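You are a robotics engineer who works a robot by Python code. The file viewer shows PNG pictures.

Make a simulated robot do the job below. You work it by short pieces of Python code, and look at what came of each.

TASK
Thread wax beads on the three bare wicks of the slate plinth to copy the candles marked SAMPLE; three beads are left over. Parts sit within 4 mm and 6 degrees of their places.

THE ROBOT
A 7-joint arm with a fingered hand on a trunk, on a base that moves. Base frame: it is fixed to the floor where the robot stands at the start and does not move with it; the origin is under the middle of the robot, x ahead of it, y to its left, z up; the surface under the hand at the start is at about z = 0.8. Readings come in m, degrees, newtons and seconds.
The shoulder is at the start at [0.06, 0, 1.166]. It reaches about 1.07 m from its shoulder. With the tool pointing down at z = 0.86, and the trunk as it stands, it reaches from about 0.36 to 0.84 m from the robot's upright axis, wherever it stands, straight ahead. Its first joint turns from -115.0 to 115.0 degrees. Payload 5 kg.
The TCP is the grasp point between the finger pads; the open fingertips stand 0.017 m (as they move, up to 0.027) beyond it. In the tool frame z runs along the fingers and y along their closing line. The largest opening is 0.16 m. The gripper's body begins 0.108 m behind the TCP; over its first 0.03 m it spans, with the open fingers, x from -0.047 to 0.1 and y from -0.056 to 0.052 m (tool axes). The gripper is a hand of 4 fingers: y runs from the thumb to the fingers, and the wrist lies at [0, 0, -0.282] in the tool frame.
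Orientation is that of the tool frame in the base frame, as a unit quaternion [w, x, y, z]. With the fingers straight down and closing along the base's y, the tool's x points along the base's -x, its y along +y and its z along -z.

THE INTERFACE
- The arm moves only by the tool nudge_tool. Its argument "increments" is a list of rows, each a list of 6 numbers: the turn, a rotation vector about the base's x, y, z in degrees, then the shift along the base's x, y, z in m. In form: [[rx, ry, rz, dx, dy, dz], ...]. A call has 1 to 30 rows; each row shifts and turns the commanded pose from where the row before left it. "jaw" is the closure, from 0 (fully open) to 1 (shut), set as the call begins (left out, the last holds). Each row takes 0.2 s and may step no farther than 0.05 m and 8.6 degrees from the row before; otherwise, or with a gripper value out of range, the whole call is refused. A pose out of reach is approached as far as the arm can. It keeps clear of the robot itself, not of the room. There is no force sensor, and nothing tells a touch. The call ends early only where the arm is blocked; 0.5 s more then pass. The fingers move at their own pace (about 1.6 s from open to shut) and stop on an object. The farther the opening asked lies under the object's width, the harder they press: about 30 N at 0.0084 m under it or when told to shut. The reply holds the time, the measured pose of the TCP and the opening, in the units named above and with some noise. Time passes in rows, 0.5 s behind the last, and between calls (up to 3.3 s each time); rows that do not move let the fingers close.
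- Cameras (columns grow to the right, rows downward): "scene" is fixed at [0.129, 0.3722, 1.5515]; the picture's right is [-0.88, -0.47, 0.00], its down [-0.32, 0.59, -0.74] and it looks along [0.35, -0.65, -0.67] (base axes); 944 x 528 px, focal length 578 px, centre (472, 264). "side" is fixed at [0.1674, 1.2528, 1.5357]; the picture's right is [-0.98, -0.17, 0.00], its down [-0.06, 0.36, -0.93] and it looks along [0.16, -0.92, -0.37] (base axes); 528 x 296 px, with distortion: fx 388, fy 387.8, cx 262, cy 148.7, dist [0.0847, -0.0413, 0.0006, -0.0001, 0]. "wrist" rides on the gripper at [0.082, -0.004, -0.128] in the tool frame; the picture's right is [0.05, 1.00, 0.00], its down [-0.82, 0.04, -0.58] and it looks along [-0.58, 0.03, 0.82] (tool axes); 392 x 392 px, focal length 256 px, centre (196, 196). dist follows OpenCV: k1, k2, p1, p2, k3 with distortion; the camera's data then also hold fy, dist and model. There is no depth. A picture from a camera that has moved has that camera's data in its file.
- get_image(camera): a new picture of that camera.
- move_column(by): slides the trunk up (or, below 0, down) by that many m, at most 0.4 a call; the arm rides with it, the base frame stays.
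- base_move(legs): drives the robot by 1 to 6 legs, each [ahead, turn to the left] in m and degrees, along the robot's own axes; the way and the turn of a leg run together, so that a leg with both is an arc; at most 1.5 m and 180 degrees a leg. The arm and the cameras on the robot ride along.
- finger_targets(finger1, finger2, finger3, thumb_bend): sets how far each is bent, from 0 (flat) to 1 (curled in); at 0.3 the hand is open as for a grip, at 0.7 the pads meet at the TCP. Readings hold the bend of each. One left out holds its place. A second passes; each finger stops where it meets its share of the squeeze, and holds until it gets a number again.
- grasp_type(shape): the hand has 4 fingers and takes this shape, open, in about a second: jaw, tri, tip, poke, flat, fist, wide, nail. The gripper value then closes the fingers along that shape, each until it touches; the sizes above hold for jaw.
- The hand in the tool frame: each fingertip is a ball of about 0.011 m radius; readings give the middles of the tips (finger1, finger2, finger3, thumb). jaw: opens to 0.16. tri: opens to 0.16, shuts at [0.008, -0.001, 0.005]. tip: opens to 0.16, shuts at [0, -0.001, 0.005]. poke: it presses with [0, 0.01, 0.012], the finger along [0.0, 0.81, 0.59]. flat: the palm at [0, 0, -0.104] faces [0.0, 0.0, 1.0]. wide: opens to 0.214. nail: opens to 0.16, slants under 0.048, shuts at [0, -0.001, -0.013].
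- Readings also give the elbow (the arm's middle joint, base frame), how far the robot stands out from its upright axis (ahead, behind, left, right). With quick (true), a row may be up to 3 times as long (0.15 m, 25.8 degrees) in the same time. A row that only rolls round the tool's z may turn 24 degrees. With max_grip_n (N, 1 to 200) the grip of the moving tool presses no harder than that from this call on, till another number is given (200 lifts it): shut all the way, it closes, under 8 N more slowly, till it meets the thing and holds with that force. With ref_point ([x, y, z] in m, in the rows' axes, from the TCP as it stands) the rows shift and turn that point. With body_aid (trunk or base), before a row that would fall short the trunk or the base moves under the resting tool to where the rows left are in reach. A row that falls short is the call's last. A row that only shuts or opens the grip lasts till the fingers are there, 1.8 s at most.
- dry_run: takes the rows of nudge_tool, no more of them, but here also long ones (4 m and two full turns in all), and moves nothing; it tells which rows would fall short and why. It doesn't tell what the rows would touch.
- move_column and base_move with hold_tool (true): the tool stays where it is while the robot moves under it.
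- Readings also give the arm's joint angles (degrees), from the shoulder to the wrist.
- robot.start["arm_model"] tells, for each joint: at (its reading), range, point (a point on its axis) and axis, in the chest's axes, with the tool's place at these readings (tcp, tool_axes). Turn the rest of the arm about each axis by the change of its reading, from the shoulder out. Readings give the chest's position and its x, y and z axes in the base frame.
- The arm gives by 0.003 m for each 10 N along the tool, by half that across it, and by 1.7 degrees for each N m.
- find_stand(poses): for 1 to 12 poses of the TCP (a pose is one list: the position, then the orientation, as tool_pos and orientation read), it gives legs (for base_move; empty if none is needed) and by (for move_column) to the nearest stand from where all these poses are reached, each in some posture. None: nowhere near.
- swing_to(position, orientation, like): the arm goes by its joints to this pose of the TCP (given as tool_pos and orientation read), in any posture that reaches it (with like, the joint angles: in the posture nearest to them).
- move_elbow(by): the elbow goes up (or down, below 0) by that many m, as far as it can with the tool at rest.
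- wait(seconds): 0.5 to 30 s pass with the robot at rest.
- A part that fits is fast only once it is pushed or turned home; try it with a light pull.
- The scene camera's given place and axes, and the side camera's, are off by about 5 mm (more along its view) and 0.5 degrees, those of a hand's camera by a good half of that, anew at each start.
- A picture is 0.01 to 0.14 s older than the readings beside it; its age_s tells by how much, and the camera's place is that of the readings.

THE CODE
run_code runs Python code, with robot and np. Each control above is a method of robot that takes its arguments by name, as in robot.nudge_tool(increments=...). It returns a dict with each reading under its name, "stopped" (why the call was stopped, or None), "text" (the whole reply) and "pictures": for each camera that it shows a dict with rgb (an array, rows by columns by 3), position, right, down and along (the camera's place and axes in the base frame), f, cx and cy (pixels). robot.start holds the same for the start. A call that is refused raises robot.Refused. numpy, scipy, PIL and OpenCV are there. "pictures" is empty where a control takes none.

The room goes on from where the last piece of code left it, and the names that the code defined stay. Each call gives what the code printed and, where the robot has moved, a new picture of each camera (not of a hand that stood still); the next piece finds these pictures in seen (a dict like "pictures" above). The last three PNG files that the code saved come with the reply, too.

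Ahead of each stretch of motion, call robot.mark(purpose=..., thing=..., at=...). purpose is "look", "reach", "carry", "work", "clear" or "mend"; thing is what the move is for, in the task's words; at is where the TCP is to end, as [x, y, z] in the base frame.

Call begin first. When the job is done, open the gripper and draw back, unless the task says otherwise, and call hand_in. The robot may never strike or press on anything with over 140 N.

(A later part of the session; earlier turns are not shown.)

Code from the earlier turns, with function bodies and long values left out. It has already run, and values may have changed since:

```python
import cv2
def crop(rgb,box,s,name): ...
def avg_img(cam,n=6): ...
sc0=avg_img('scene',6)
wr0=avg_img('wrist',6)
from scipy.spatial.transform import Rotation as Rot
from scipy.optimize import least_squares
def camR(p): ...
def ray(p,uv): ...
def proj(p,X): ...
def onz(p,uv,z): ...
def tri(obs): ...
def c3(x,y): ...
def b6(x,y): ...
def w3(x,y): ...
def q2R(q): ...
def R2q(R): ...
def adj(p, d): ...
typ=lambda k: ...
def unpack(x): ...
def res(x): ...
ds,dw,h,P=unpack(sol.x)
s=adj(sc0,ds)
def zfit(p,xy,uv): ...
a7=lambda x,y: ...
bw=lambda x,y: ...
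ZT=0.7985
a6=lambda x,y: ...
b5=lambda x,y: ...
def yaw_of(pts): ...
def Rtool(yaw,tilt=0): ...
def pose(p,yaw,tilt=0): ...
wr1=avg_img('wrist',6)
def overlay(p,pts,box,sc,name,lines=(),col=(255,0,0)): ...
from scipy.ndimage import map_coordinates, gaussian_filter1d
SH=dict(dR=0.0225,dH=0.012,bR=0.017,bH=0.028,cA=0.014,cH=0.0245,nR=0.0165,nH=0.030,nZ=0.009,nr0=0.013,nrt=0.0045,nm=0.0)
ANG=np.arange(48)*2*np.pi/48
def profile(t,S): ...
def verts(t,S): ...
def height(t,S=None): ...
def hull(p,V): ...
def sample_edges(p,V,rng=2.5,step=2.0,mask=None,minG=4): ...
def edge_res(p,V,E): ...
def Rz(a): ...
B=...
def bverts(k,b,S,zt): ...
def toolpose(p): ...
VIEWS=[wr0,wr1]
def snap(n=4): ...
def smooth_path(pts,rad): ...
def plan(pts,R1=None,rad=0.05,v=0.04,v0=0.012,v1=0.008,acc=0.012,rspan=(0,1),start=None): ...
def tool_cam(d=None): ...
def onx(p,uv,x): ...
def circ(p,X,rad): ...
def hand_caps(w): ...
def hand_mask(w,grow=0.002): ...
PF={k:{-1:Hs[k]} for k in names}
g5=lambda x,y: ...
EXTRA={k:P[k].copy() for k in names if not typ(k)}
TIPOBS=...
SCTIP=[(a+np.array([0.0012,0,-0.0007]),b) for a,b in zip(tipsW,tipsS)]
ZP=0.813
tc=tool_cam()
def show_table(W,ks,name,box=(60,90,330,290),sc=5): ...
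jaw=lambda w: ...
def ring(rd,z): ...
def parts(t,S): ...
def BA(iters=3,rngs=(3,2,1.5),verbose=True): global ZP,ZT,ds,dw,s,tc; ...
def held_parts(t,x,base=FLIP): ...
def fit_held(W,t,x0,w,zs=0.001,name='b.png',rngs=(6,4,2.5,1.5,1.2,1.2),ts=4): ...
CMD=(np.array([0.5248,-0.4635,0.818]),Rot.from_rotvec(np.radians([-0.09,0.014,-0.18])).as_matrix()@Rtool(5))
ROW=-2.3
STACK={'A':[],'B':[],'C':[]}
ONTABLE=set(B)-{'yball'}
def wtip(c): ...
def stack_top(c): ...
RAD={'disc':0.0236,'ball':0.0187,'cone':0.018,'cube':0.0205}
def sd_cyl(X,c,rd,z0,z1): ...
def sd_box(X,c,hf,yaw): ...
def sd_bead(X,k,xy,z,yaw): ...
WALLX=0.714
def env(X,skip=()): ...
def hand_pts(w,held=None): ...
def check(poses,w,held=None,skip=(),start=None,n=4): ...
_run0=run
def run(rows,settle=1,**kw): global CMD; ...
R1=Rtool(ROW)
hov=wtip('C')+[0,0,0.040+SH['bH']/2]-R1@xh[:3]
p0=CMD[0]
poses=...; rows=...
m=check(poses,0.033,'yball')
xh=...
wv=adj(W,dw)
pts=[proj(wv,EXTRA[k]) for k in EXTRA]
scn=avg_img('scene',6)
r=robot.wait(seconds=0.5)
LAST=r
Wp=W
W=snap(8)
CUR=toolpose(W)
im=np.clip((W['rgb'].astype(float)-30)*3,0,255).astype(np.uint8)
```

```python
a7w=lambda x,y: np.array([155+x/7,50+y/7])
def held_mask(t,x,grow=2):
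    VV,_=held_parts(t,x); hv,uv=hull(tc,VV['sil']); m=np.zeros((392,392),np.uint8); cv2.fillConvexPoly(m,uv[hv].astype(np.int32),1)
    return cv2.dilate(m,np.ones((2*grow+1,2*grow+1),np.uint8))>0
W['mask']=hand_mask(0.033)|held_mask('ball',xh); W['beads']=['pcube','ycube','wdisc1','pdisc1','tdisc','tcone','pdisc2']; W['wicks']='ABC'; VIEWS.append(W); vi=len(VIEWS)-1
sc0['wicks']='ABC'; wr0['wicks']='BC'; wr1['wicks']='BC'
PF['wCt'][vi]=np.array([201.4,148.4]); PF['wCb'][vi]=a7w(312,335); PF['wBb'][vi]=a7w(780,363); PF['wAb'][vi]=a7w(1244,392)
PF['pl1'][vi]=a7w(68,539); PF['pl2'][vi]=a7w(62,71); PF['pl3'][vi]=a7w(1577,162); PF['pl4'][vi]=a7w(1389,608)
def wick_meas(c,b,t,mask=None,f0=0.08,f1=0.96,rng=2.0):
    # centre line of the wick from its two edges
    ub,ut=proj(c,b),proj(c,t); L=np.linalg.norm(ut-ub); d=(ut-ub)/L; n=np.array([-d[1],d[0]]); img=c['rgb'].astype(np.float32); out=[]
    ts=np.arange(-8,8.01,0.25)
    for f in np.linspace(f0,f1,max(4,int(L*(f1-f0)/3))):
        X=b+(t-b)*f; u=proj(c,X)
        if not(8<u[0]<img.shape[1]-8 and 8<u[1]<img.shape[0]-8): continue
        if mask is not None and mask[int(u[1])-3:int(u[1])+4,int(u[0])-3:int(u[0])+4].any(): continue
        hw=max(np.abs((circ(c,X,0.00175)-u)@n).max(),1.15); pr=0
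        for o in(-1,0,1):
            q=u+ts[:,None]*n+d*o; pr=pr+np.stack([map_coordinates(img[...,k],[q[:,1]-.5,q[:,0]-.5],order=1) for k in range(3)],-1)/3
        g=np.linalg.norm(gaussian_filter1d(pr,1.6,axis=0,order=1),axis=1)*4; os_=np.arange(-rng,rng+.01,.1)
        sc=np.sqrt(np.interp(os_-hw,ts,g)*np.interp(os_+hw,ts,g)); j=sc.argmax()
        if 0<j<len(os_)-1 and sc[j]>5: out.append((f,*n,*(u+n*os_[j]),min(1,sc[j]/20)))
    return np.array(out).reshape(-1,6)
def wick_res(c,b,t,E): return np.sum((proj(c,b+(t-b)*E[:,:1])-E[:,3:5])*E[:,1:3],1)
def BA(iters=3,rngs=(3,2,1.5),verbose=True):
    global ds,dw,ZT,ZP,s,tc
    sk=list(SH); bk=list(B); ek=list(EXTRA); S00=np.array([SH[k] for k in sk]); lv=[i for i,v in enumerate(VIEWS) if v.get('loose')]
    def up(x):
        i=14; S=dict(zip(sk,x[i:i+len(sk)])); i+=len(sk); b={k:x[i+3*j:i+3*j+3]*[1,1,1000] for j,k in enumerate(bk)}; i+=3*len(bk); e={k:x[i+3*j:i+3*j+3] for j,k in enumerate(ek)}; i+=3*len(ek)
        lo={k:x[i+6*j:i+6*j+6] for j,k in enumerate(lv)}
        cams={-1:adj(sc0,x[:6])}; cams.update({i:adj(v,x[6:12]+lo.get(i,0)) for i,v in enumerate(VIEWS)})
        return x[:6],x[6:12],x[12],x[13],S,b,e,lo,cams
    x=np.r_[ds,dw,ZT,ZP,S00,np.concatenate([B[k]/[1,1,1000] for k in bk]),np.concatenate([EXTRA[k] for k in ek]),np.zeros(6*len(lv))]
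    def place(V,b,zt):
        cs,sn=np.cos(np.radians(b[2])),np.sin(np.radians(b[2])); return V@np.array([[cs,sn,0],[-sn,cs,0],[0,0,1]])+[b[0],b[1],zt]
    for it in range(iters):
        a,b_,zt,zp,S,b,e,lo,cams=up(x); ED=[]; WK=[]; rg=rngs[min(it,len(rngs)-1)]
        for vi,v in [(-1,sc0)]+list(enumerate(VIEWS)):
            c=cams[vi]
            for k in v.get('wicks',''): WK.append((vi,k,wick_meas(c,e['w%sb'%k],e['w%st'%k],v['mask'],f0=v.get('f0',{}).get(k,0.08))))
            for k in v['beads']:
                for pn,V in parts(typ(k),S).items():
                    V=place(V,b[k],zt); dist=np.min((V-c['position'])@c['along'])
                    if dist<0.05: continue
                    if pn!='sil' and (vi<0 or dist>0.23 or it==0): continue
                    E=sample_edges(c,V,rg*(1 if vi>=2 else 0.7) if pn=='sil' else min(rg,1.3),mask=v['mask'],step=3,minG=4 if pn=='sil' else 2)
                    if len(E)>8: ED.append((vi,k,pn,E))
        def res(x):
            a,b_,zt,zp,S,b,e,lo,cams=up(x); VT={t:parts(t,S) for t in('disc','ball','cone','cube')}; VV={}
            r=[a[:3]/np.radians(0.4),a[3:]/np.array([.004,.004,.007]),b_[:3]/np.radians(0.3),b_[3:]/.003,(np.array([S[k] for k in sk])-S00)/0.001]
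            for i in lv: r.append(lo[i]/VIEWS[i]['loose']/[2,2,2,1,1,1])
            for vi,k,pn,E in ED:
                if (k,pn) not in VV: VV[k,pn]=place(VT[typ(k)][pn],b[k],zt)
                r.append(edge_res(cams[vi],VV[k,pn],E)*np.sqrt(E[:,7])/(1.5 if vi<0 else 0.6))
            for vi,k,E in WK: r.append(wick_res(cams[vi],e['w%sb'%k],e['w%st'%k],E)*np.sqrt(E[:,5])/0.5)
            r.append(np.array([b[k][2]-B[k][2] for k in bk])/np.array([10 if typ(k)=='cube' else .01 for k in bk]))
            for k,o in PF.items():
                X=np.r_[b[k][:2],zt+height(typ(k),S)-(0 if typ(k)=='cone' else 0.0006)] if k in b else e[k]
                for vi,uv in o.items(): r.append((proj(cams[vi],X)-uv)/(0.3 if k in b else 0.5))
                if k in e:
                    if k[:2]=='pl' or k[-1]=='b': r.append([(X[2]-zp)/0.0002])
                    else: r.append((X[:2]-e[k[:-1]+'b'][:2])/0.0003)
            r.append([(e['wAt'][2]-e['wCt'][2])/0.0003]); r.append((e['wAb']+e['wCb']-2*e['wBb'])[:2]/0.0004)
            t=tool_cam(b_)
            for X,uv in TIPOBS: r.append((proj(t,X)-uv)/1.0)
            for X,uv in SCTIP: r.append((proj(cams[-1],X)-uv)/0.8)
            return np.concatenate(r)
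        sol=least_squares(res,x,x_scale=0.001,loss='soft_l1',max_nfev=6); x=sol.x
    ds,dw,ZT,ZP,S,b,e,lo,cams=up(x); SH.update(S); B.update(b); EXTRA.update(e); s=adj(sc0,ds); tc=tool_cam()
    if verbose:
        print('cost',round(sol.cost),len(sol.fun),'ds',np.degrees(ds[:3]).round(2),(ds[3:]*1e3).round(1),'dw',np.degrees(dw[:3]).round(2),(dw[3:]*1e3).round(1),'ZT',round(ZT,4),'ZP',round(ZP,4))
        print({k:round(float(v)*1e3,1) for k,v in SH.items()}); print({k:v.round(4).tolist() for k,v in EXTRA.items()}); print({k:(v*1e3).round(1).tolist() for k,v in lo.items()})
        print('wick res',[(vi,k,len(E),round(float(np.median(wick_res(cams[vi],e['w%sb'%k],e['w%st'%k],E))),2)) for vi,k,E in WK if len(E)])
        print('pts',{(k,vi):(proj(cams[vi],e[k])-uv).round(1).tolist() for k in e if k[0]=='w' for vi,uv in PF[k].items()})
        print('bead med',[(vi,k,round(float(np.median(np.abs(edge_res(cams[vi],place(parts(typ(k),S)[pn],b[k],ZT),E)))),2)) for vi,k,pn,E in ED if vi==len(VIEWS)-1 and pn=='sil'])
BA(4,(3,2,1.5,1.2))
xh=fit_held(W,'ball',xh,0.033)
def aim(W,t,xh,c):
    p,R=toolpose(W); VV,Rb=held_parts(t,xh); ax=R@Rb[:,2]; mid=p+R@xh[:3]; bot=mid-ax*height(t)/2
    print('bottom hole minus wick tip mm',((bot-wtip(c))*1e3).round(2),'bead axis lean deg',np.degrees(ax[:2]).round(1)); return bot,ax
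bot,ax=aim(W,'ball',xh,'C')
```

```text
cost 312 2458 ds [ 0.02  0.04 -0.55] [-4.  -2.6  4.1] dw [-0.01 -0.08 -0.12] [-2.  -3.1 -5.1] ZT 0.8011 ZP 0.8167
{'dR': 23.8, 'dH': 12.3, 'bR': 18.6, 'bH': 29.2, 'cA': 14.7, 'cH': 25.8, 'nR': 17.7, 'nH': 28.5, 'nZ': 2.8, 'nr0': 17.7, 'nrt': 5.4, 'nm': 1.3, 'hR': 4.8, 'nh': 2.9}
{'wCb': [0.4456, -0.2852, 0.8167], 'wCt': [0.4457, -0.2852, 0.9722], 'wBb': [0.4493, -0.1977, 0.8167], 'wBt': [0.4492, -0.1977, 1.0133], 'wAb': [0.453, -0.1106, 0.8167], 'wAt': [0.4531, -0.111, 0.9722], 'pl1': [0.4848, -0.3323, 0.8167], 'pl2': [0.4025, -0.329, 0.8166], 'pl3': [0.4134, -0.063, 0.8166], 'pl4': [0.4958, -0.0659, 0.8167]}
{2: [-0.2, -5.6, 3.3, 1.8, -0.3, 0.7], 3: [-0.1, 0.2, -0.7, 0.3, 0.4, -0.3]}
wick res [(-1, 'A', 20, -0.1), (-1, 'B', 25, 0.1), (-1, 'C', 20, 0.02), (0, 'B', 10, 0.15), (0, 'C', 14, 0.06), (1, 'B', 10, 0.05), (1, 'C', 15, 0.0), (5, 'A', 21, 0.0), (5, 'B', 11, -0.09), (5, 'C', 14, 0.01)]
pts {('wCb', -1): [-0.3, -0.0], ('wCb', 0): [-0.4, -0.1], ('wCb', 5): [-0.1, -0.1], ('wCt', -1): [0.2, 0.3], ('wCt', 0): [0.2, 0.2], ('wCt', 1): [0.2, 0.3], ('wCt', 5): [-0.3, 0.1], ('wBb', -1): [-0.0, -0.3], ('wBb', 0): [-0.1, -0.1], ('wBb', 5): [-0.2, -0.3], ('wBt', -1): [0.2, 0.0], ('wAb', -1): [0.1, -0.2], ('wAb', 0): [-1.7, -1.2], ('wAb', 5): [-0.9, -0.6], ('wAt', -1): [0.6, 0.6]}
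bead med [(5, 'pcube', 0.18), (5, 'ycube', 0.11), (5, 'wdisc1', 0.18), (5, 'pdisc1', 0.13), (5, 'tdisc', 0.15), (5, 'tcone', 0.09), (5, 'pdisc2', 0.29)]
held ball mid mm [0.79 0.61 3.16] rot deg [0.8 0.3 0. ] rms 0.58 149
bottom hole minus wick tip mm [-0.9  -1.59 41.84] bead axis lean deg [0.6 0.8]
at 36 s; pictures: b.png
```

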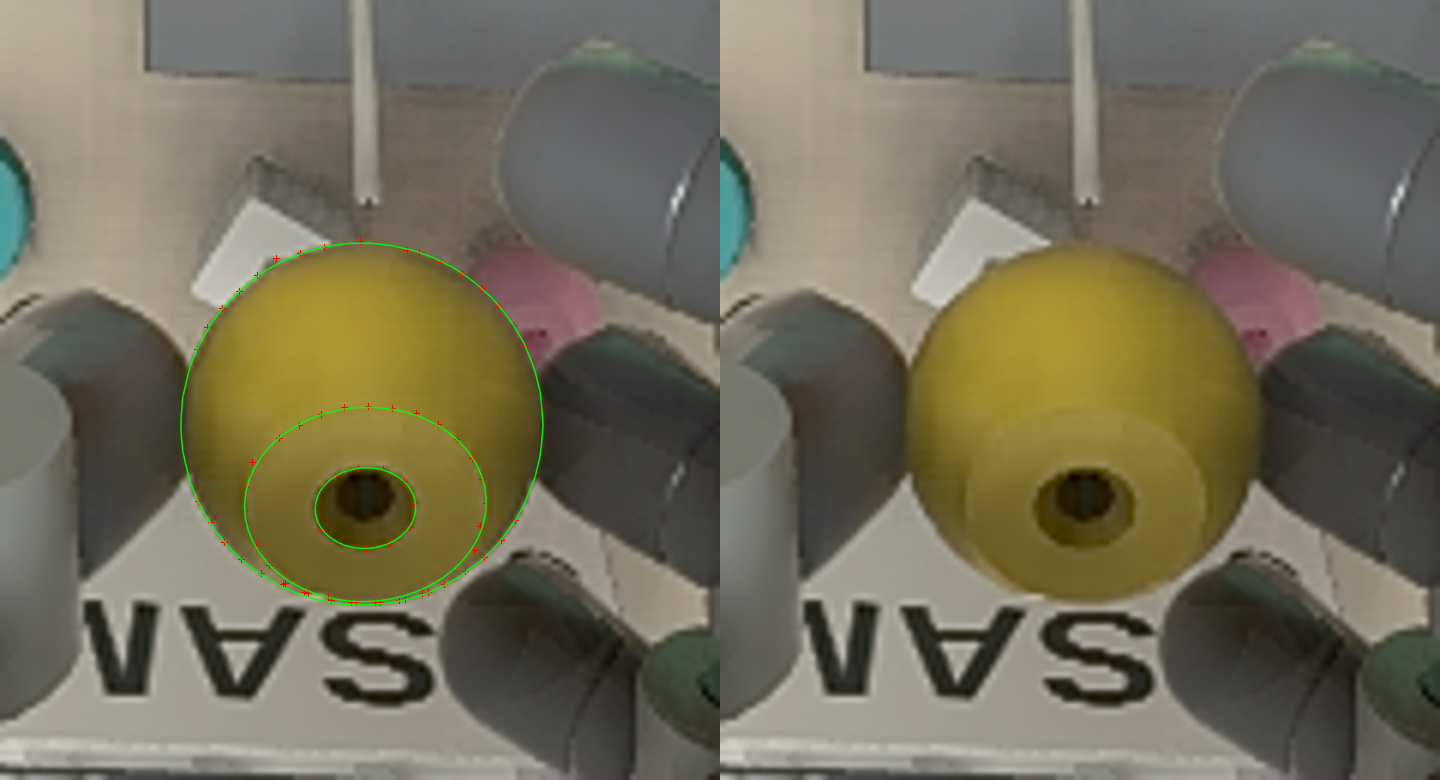

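```python
def line(d,v=0.012,v0=0.006,v1=0.003,acc=0.004,xyfrac=0.5,rv=None):
    # straight descent; the sideways part and the turn come in the first share of the way
    d=np.array(d,float); L=abs(d[2]); n=1
    while True:
        i=np.arange(n); st=np.minimum(v,np.minimum(v0+acc*i,v1+acc*(n-1-i)))
        if st.sum()>=L: break
        n+=1
    ss=np.cumsum(st)/st.sum(); f=np.diff(np.r_[0,np.clip(ss/xyfrac,0,1)])
    return np.c_[np.outer(f,np.zeros(3) if rv is None else rv),np.outer(f,d[:2]),np.diff(np.r_[0,ss])*d[2]]
mid=bot+ax*0.004
rows=line([*(wtip('C')-mid)[:2],-(bot[2]-wtip('C')[2]-0.003)]); print(rows.round(4))
r=run(rows)
xh=fit_held(W,'ball',xh,0.033); bot,ax=aim(W,'ball',xh,'C')
```

```text
[[ 0.      0.      0.      0.0002  0.0004 -0.0048]
 [ 0.      0.      0.      0.0004  0.0006 -0.0079]
 [ 0.      0.      0.      0.0003  0.0005 -0.0095]
 [ 0.      0.      0.      0.      0.     -0.0087]
 [ 0.      0.      0.      0.      0.     -0.0055]
 [ 0.      0.      0.      0.      0.     -0.0024]]
t 37.6 tcp [ 0.4483 -0.286   0.9915] err mm [ 1.8 -0.3 -1.4] eul [ 0.05  0.17 -2.15] w 0.0305 q [41.6, 17.4, 53.6, 126.4, -33.7, 52.5, -96.5] 
 tips [[0.0296, 0.0216, 0.0051], [0.0001, 0.0294, 0.0071], [-0.0303, 0.0223, 0.0065], [0.0002, -0.0277, 0.0034]]
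 vs cmd mm [ 1.6 -1.1  1. ] deg [0.05 0.17 0.15]
held ball mid mm [0.73 0.62 3.14] rot deg [0.7 0.  0. ] rms 0.54 145
bottom hole minus wick tip mm [ 1.87 -0.26  1.58] bead axis lean deg [0.2 0.7]
at 38 s; pictures: scene, wrist, side, b.png
```

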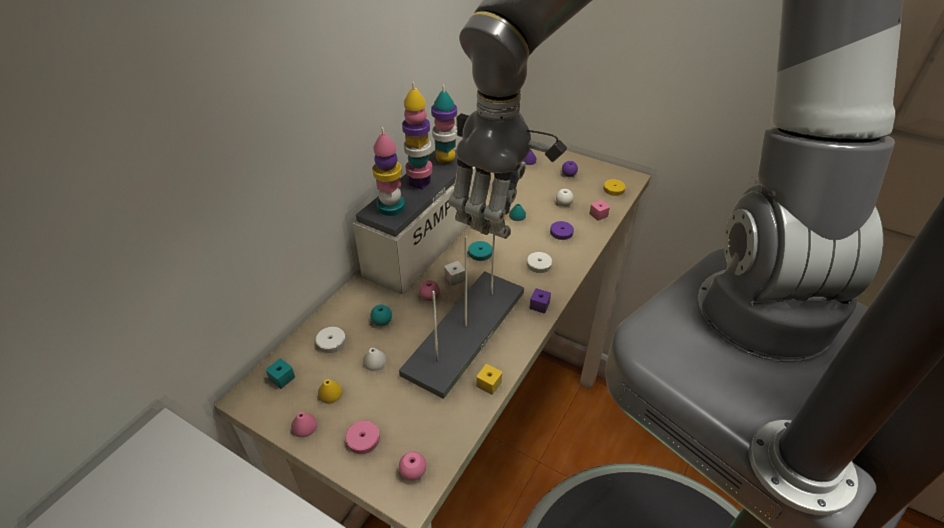

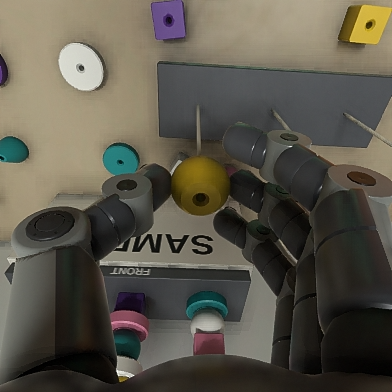

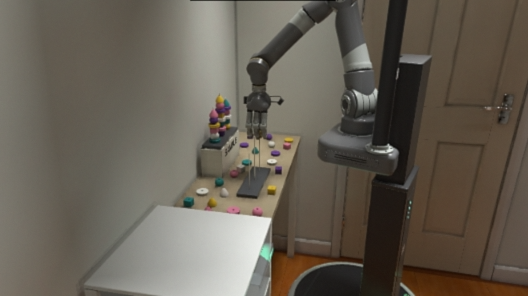

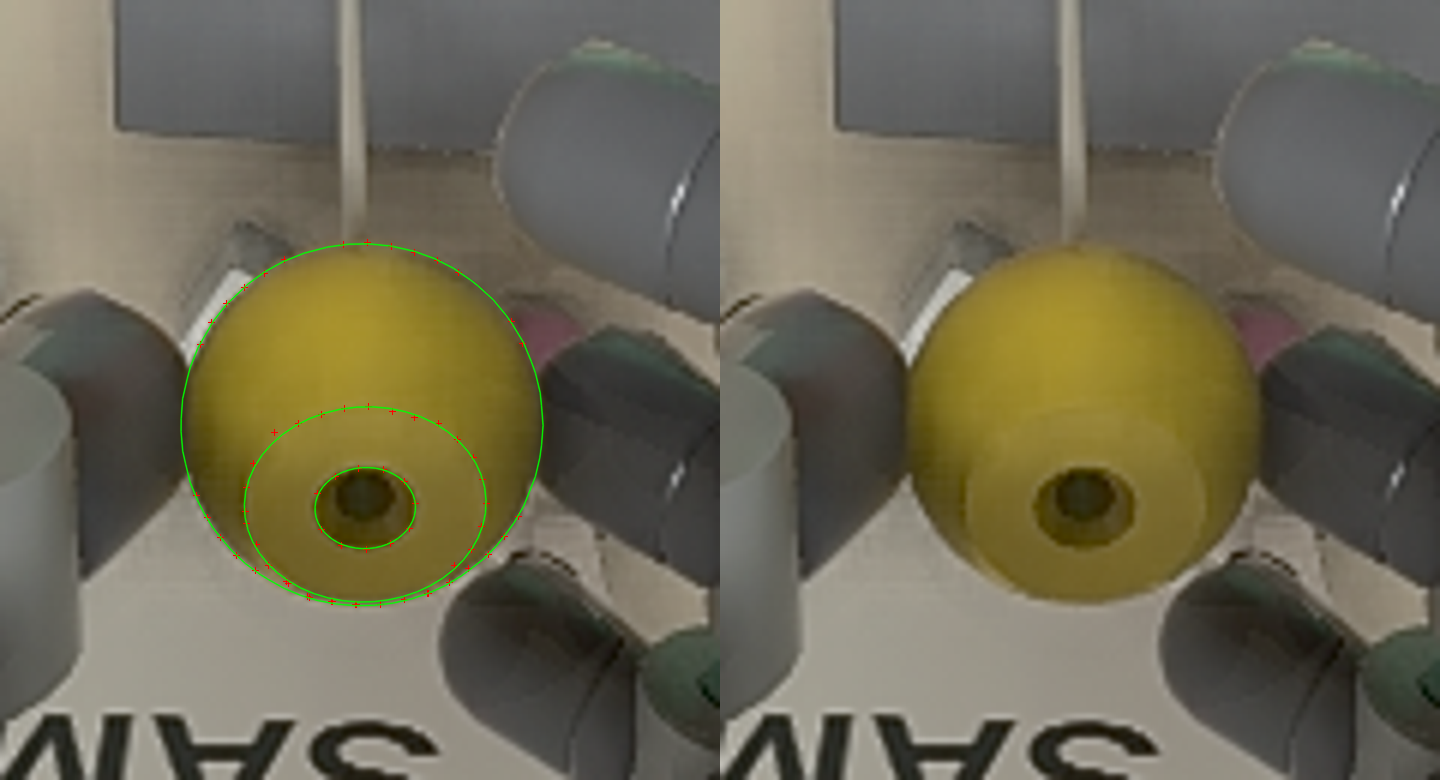

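```python
d=(wtip('C')-(bot+ax*0.01))[:2]
rows=np.zeros((8,6)); rows[0,3:5]=d; rows[:,5]=-np.array([1,2,4,6,8,8,7,4])*1e-3
r=run(rows)
xh=fit_held(W,'ball',xh,0.033); bot,ax=aim(W,'ball',xh,'C')
def wick_check(W,c,name=None,box=(140,60,270,270),sc=5):
    wv=adj(W,dw); m=hand_mask(0.04)|held_mask(HT,xh) if HT else hand_mask(0.05); out={}
    for k in 'ABC':
        b=EXTRA['w%sb'%k].copy(); t=wtip(k); b=b+(t-b)*(stack_top(k)-ZP)/(t[2]-ZP)
        E=wick_meas(wv,b,t,m,f0=0.12)
        if len(E)>2: out[k]=(len(E),round(float(np.median(wick_res(wv,b,t,E))),2))
    print('wick px res',out)
    if name:
        W2=dict(W); W2['rgb']=(255*(W['rgb']/255.)**0.7).astype(np.uint8)
        overlay(W2,[proj(wv,wtip(c)),proj(wv,np.r_[wtip(c)[:2],stack_top(c)])],box,sc,name)
HT='ball'; wick_check(W,'C','a.png')
```

```text
t 39.5 tcp [ 0.4452 -0.2858  0.9522] err mm [-1.2 -0.   0.7] eul [ 0.06  0.24 -2.23] w 0.0305 q [37.2, 22.1, 49.0, 128.2, -38.4, 46.6, -89.5] 
 tips [[0.0296, 0.0216, 0.0051], [0.0001, 0.0294, 0.0071], [-0.0303, 0.0223, 0.0065], [0.0002, -0.0277, 0.0034]]
 vs cmd mm [ 0.4 -1.2  1.7] deg [0.07 0.24 0.07]
held ball mid mm [0.89 0.64 3.21] rot deg [0.7 0.6 0. ] rms 0.63 147
bottom hole minus wick tip mm [ -1.62  -0.09 -37.79] bead axis lean deg [0.9 0.6]
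wick px res {'A': (8, 0.35), 'C': (11, -0.1)}
at 40 s; pictures: scene, wrist, side, b.png, a.png
```

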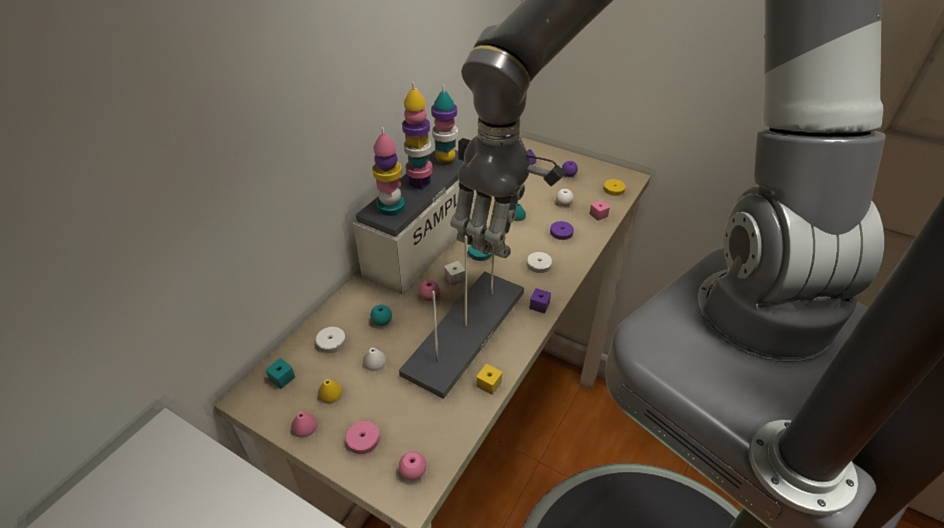

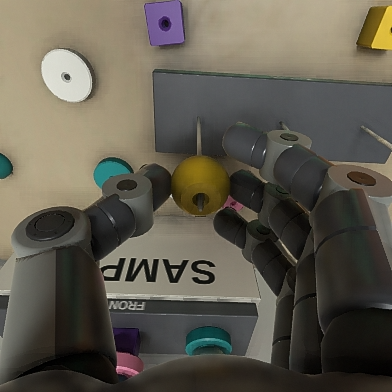

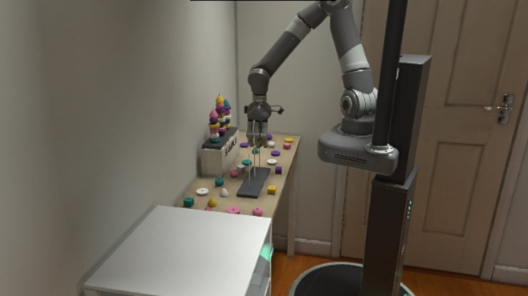

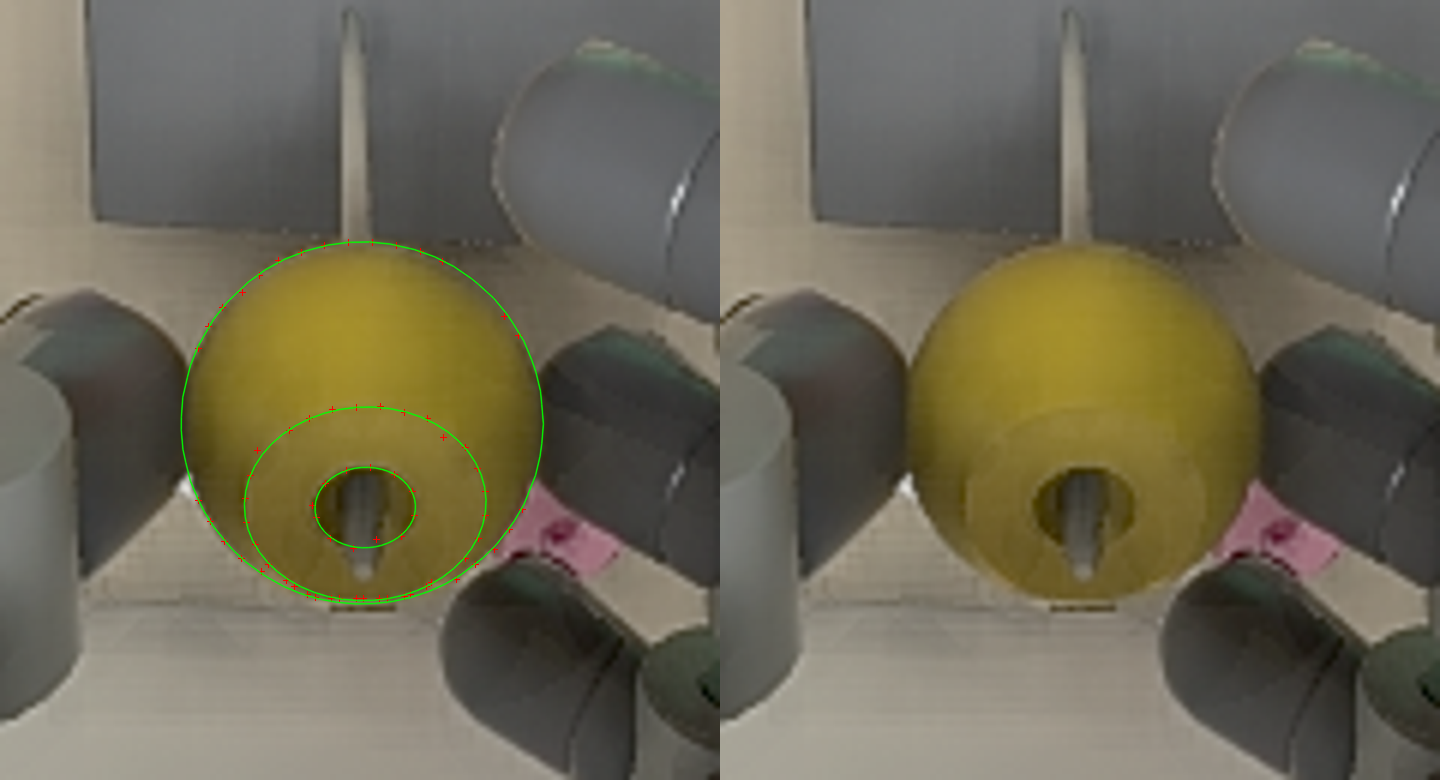

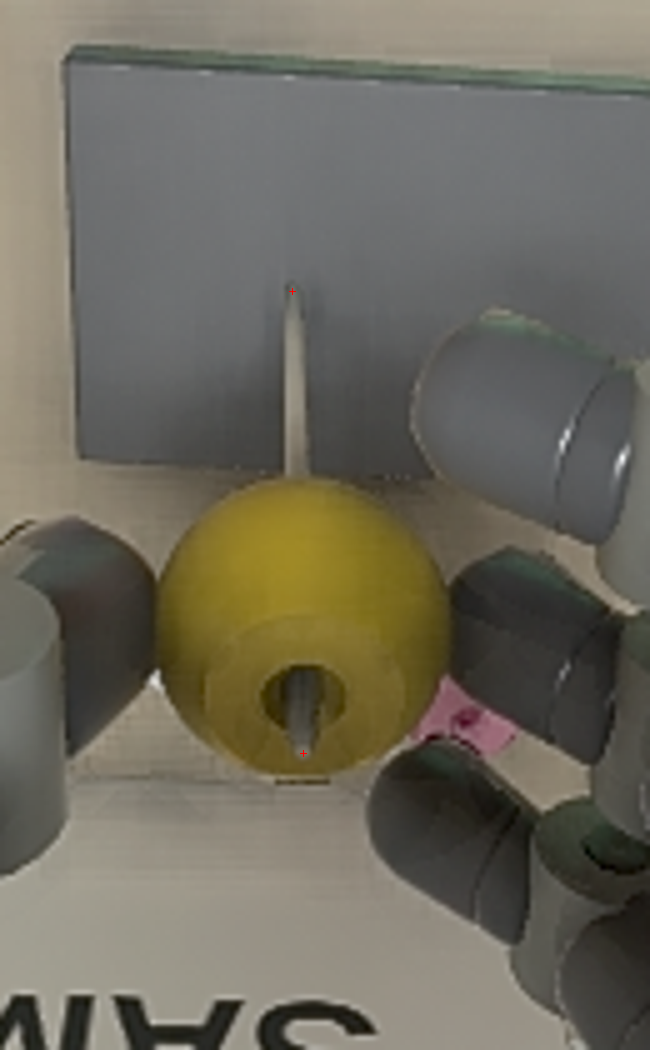

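```python
d=(wtip('C')-(bot+ax*0.0146))[:2]; print(d)
rows=line([d[0]*0.8,d[1],wtip('C')[2]-0.096-CUR[0][2]],v=0.014,v0=0.006,v1=0.004,xyfrac=0.3)
r=run(rows)
xh=fit_held(W,'ball',xh,0.033); bot,ax=aim(W,'ball',xh,'C'); wick_check(W,'C')
```

```text
[ 1.38866928e-03 -5.90454165e-05]
t 41.6 tcp [ 0.4466 -0.2859  0.8756] err mm [ 0.3 -0.  -0.6] eul [ 0.09  0.22 -2.27] w 0.0305 q [28.4, 31.9, 39.4, 129.0, -49.0, 36.9, -75.6] 
 tips [[0.0296, 0.0216, 0.0051], [0.0001, 0.0294, 0.0071], [-0.0303, 0.0223, 0.0065], [0.0002, -0.0277, 0.0034]]
 vs cmd mm [ 0.7 -1.2  1.2] deg [0.1  0.21 0.03]
held ball mid mm [0.63 0.6  3.56] rot deg [0.9 0.7 0. ] rms 0.64 146
bottom hole minus wick tip mm [ 1.0000e-01 -2.8000e-01 -1.1471e+02] bead axis lean deg [0.9 0.8]
wick px res {'C': (28, -0.75)}
at 42 s; pictures: scene, wrist, side, b.png
```

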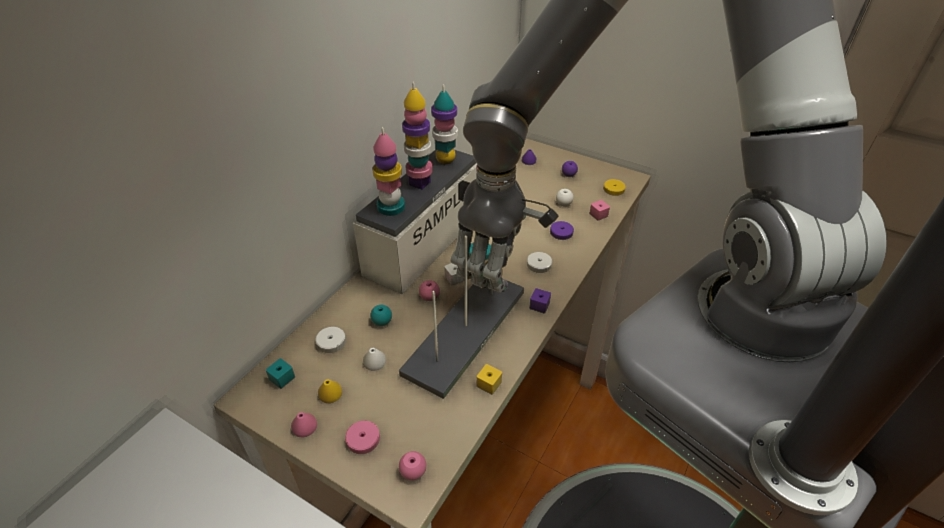

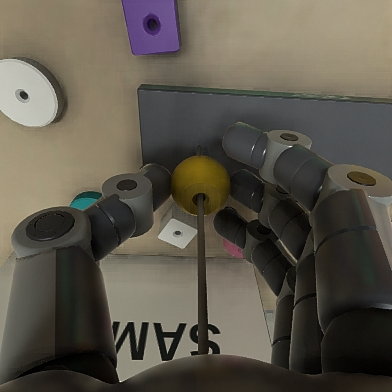

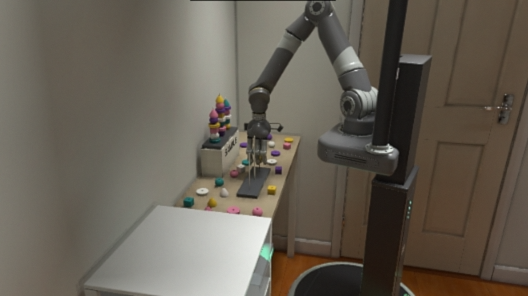

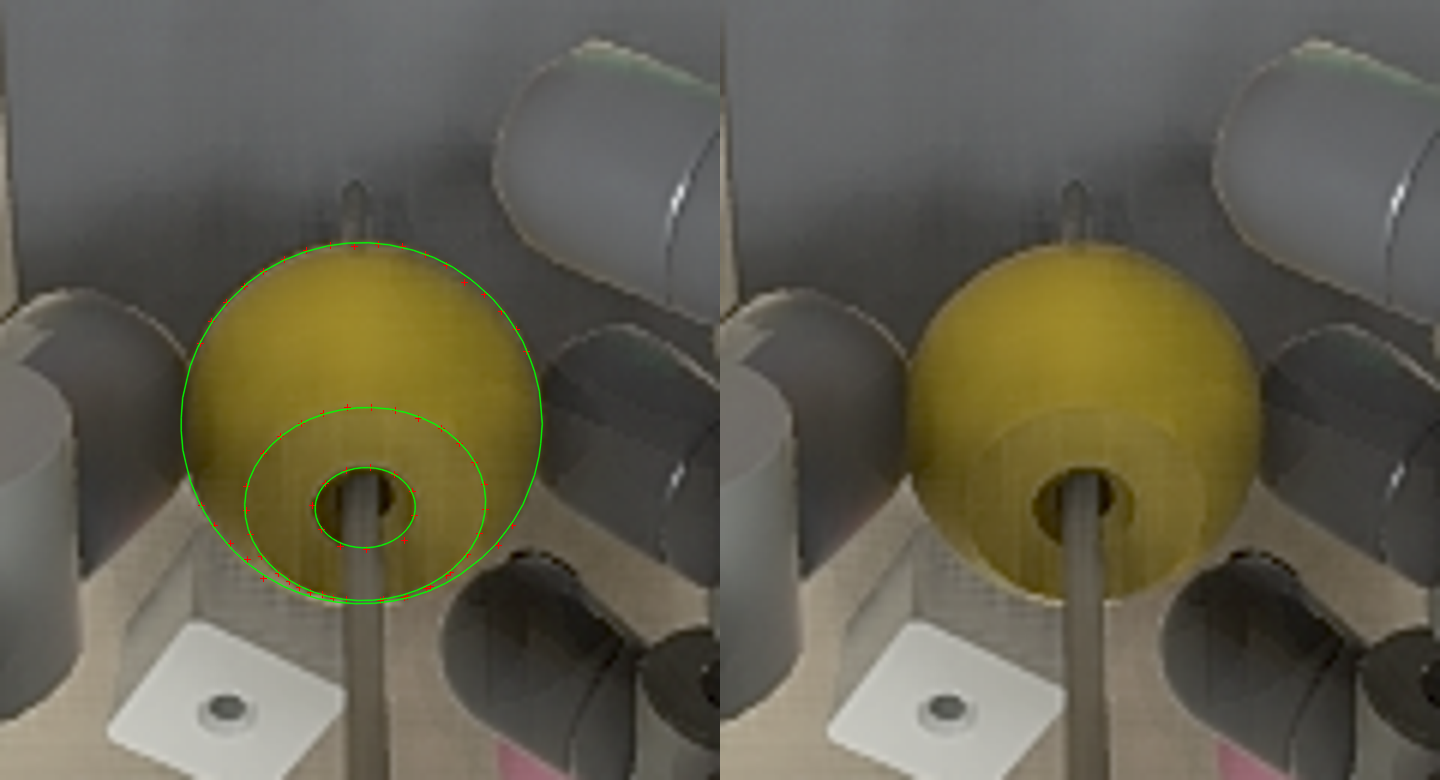

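```python
EOFF=np.array([0.0005,-0.001,0.001])   # usual offset of the hand from its commanded pose
GZ={'ball':0.0150,'cube':0.0140,'disc':0.0118,'cone':0.0118}
WOPEN={'ball':0.052,'cube':0.045,'disc':0.060,'cone':0.050}
WID={'ball':0.0372,'cube':0.0294,'disc':0.047,'cone':0.035}
def grasp_pose(k,yaw,tilt=0,dz=0):
    R=Rtool(yaw,tilt); t=typ(k)
    return np.r_[B[k][:2],ZT+GZ[t]+dz]-R@np.array([0.0003,-0.0002,0.0058]),R
def release(k,c,w):
    global HT
    robot.mark(purpose='clear',thing='%s on its wick'%NAME[k],at=[float(v) for v in CMD[0]])
    run(np.zeros((1,6)),settle=0,jaw=jaw(w),quiet=True); STACK[c].append(k); HT=None
NAME={k:{'p':'purple','y':'yellow','w':'white','k':'pink','t':'teal'}[k[0]]+' '+typ(k)+' bead' for k in B}
def reach_plan(k,yaw,tilt=0,dz=0,up=None,via=None,hz=0.05):
    g,R=grasp_pose(k,yaw,tilt,dz); hv=g+[0,0,hz]-EOFF; p0=CMD[0]
    up=up or 1.06
    pts=[np.r_[p0[:2],up]]+[np.array(v) for v in (via or [])]+[hv]
    L0=up-p0[2]-0.03; Lt=np.sum(np.linalg.norm(np.diff(np.vstack([p0]+pts),axis=0),axis=1))
    rows,poses=plan(pts,R,rad=[0.035]+[0.08]*(len(pts)-2),v=0.042,v0=0.01,v1=0.006,acc=0.011,start=CMD,rspan=(L0/Lt,0.92))
    return g,R,rows,poses
STACK['C'].append('yball')
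g,Rg,rows,poses=reach_plan('tcube',B['tcube'][2],5,0.002,via=[[0.50,-0.21,1.075],[0.635,0.015,0.99]])
m=check(poses,0.046); check([(g,Rg)],0.046,start=poses[-1],skip=['tcube']); STACK['C'].pop()
if m>0.002:
    release('yball','C',0.046); crop(W['rgb'],(100,60,300,300),4,'a.png')
    robot.mark(purpose='reach',thing=NAME['tcube'],at=[float(v) for v in g])
    r=run(rows); show_table(W,['tcube'],'b.png',box=(60,60,330,330),sc=4)
```

```text
clear mm: [('wall', 7, 19), ('wickC', 9, 1), ('wickB', 12, 1), ('C:yball', 23, 1)] of 19 rows
clear mm: [('wall', 7, 1), ('wdisc2', 26, 1), ('kcone', 36, 1), ('ycone', 50, 1)] of 1 rows
 vs cmd mm [ 0.8 -1.2  1.3] deg [0.08 0.18 0.04]
t 47.3 tcp [0.6547 0.0274 0.8713] err mm [-1.1  1.  -1.9] eul [ -0.07  -5.24 -10.18] w 0.0455 q [-15.6, 54.5, 38.8, 86.8, -61.1, 58.9, -44.9] 
 tips [[0.0302, 0.0324, 0.0066], [-0.0001, 0.034, 0.006], [-0.0298, 0.033, 0.0061], [0.0002, -0.0356, 0.0039]]
 vs cmd mm [-0.3 -0.2 -0.6] deg [-0.11 -0.22 -0.13]
at 47 s; pictures: scene, wrist, side, a.png, b.png
```

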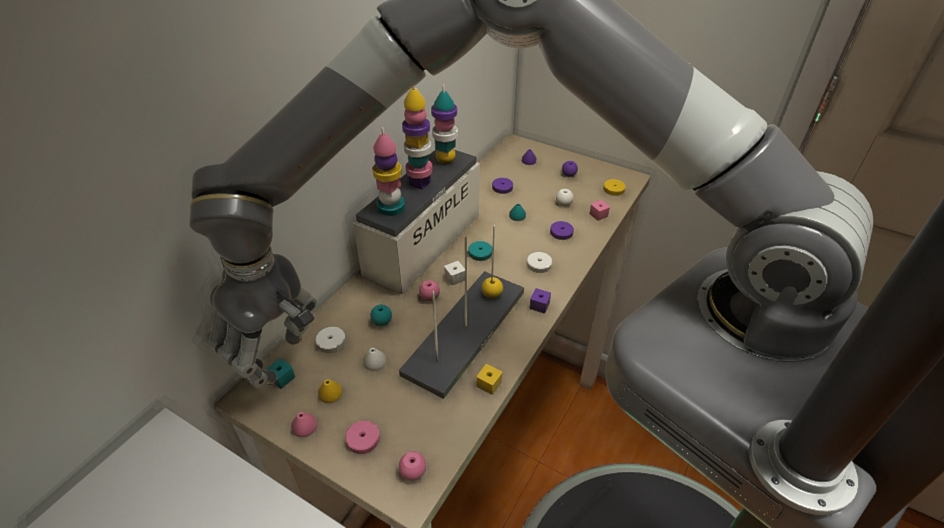

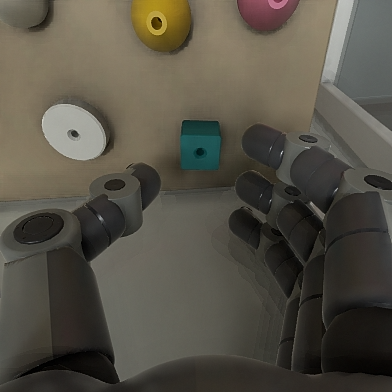

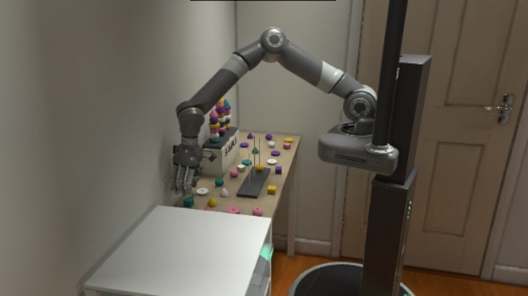

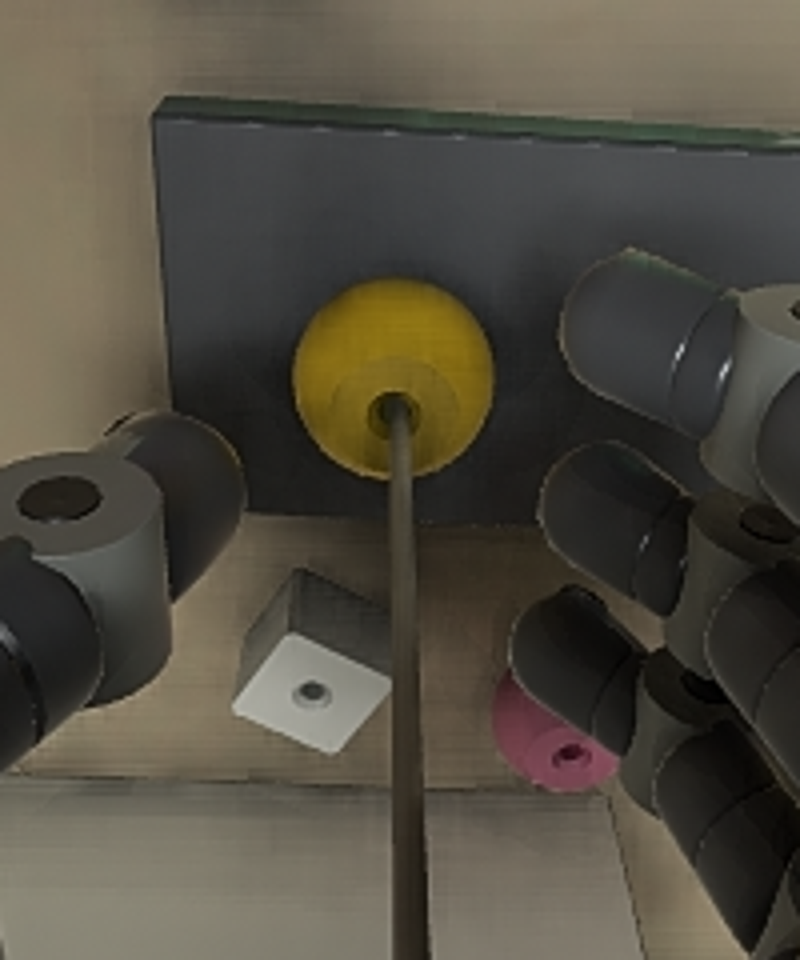

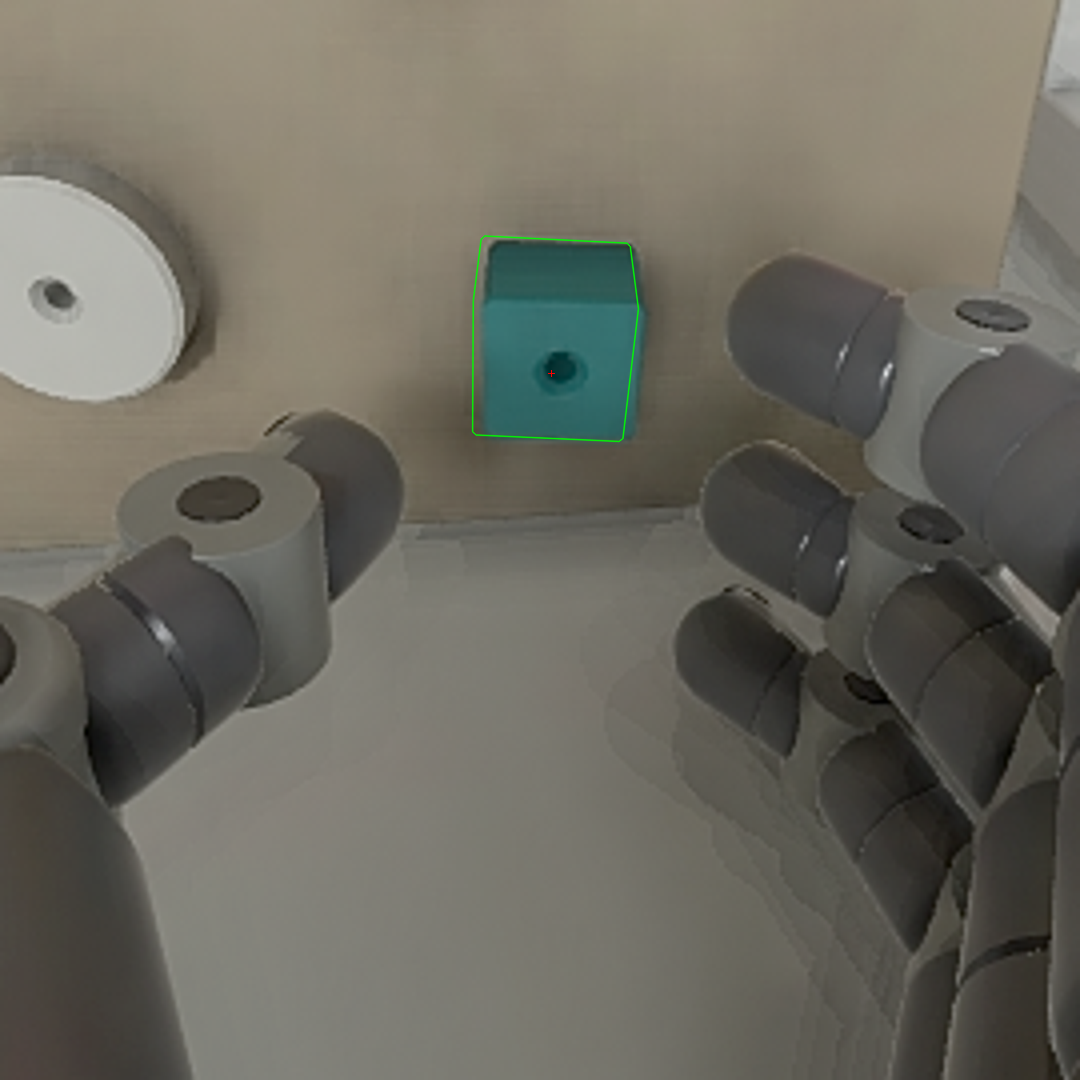

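```python
def fit_table(W,k,w,rngs=(5,3,2,1.5,1.2),upd=True):
    c=adj(W,dw); m=hand_mask(w,0.001); b=B[k].copy(); t=typ(k); PT=parts(t,SH)
    pl=lambda V,b: V@Rz(b[2]).T+[b[0],b[1],ZT]
    for it,rg in enumerate(rngs):
        ED=[]
        for pn,V in PT.items():
            if pn!='sil' and it<2: continue
            E=sample_edges(c,pl(V,b),rg if pn=='sil' else min(rg,1.5),mask=m,step=2,minG=3 if pn=='sil' else 1.5)
            if len(E)>5: ED.append((pn,E))
        f=lambda b: np.concatenate([edge_res(c,pl(PT[pn],b),E)*np.sqrt(E[:,7])/0.5 for pn,E in ED]+[(b-B[k])/[.004,.004,5 if t=='cube' else .01]])
        sol=least_squares(f,b,x_scale=[.001,.001,1],loss='cauchy'); b=sol.x
    print(k,'shift',((b-B[k])*[1e3,1e3,1]).round(1),'->',b.round(4),'rms',np.sqrt(np.mean(sol.fun**2)).round(2))
    if upd: B[k]=b
    return b
for k in ['tcube','wdisc2','ycone','kcone']: fit_table(W,k,0.046)
W['mask']=hand_mask(0.046); W['beads']=['tcube','wdisc2','ycone','kcone','wcone']; VIEWS.append(W)
BA(3,(2,1.5,1.2))
fit_table(W,'tcube',0.046)
show_table(W,['tcube','wdisc2','ycone','kcone'],'b.png',box=(0,0,330,230),sc=4)
wv=adj(W,dw); print([onz(wv,u,ZT).round(4) for u in [(60,60+548/4),(60+690/4,60+507/4)]])
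```

```text
tcube shift [0.6 1.6 1.9] -> [ 0.6563  0.028  -8.164 ] rms 0.85
wdisc2 shift [-0.   2.1  0. ] -> [ 0.6359 -0.067   0.    ] rms 0.82
ycone shift [0.1 2.1 0. ] -> [0.5723 0.0144 0.    ] rms 0.34
kcone shift [0.5 1.7 0. ] -> [0.5687 0.0778 0.    ] rms 0.58
cost 367 2808 ds [-0.08  0.01 -0.56] [-4.  -3.8  1. ] dw [-0.01 -0.07 -0.1 ] [-2.  -3.3 -4.2] ZT 0.8005 ZP 0.8154
{'dR': 23.9, 'dH': 12.0, 'bR': 18.6, 'bH': 29.1, 'cA': 14.8, 'cH': 25.3, 'nR': 17.7, 'nH': 28.4, 'nZ': 2.7, 'nr0': 17.7, 'nrt': 5.4, 'nm': 1.3, 'hR': 4.8, 'nh': 2.9}
{'wCb': [0.446, -0.285, 0.8154], 'wCt': [0.446, -0.2851, 0.9715], 'wBb': [0.4497, -0.1974, 0.8154], 'wBt': [0.4497, -0.1975, 1.0131], 'wAb': [0.4535, -0.1101, 0.8155], 'wAt': [0.4536, -0.1106, 0.9715], 'pl1': [0.4852, -0.3322, 0.8154], 'pl2': [0.4028, -0.3289, 0.8154], 'pl3': [0.4139, -0.0624, 0.8154], 'pl4': [0.4965, -0.0652, 0.8154]}
{2: [-0.3, -6.0, 2.8, 1.9, -0.4, 0.6], 3: [-0.1, 0.2, -0.8, 0.3, 0.4, -0.4]}
wick res [(-1, 'A', 20, -0.1), (-1, 'B', 25, 0.09), (-1, 'C', 20, 0.1), (0, 'B', 10, 0.16), (0, 'C', 14, 0.06), (1, 'B', 10, 0.06), (1, 'C', 15, 0.0), (5, 'A', 21, 0.01), (5, 'B', 12, -0.09), (5, 'C', 14, -0.05)]
pts {('wCb', -1): [-0.3, -0.0], ('wCb', 0): [-0.5, -0.1], ('wCb', 5): [-0.1, -0.1], ('wCt', -1): [0.2, 0.5], ('wCt', 0): [0.2, 0.2], ('wCt', 1): [0.2, 0.3], ('wCt', 5): [-0.2, 0.2], ('wBb', -1): [-0.0, -0.3], ('wBb', 0): [-0.2, -0.1], ('wBb', 5): [-0.2, -0.3], ('wBt', -1): [0.2, 0.0], ('wAb', -1): [0.2, -0.3], ('wAb', 0): [-1.7, -1.2], ('wAb', 5): [-0.9, -0.6], ('wAt', -1): [0.6, 0.7]}
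bead med [(6, 'tcube', 0.24), (6, 'wdisc2', 0.2), (6, 'ycone', 0.1), (6, 'kcone', 0.19), (6, 'wcone', 0.41)]
tcube shift [-0.   0.  -0.1] -> [ 0.6568  0.028  -8.313 ] rms 0.79
[array([ 0.7043, -0.1175,  0.8005]), array([0.7119, 0.0527, 0.8005])]
at 47 s; pictures: b.png
```

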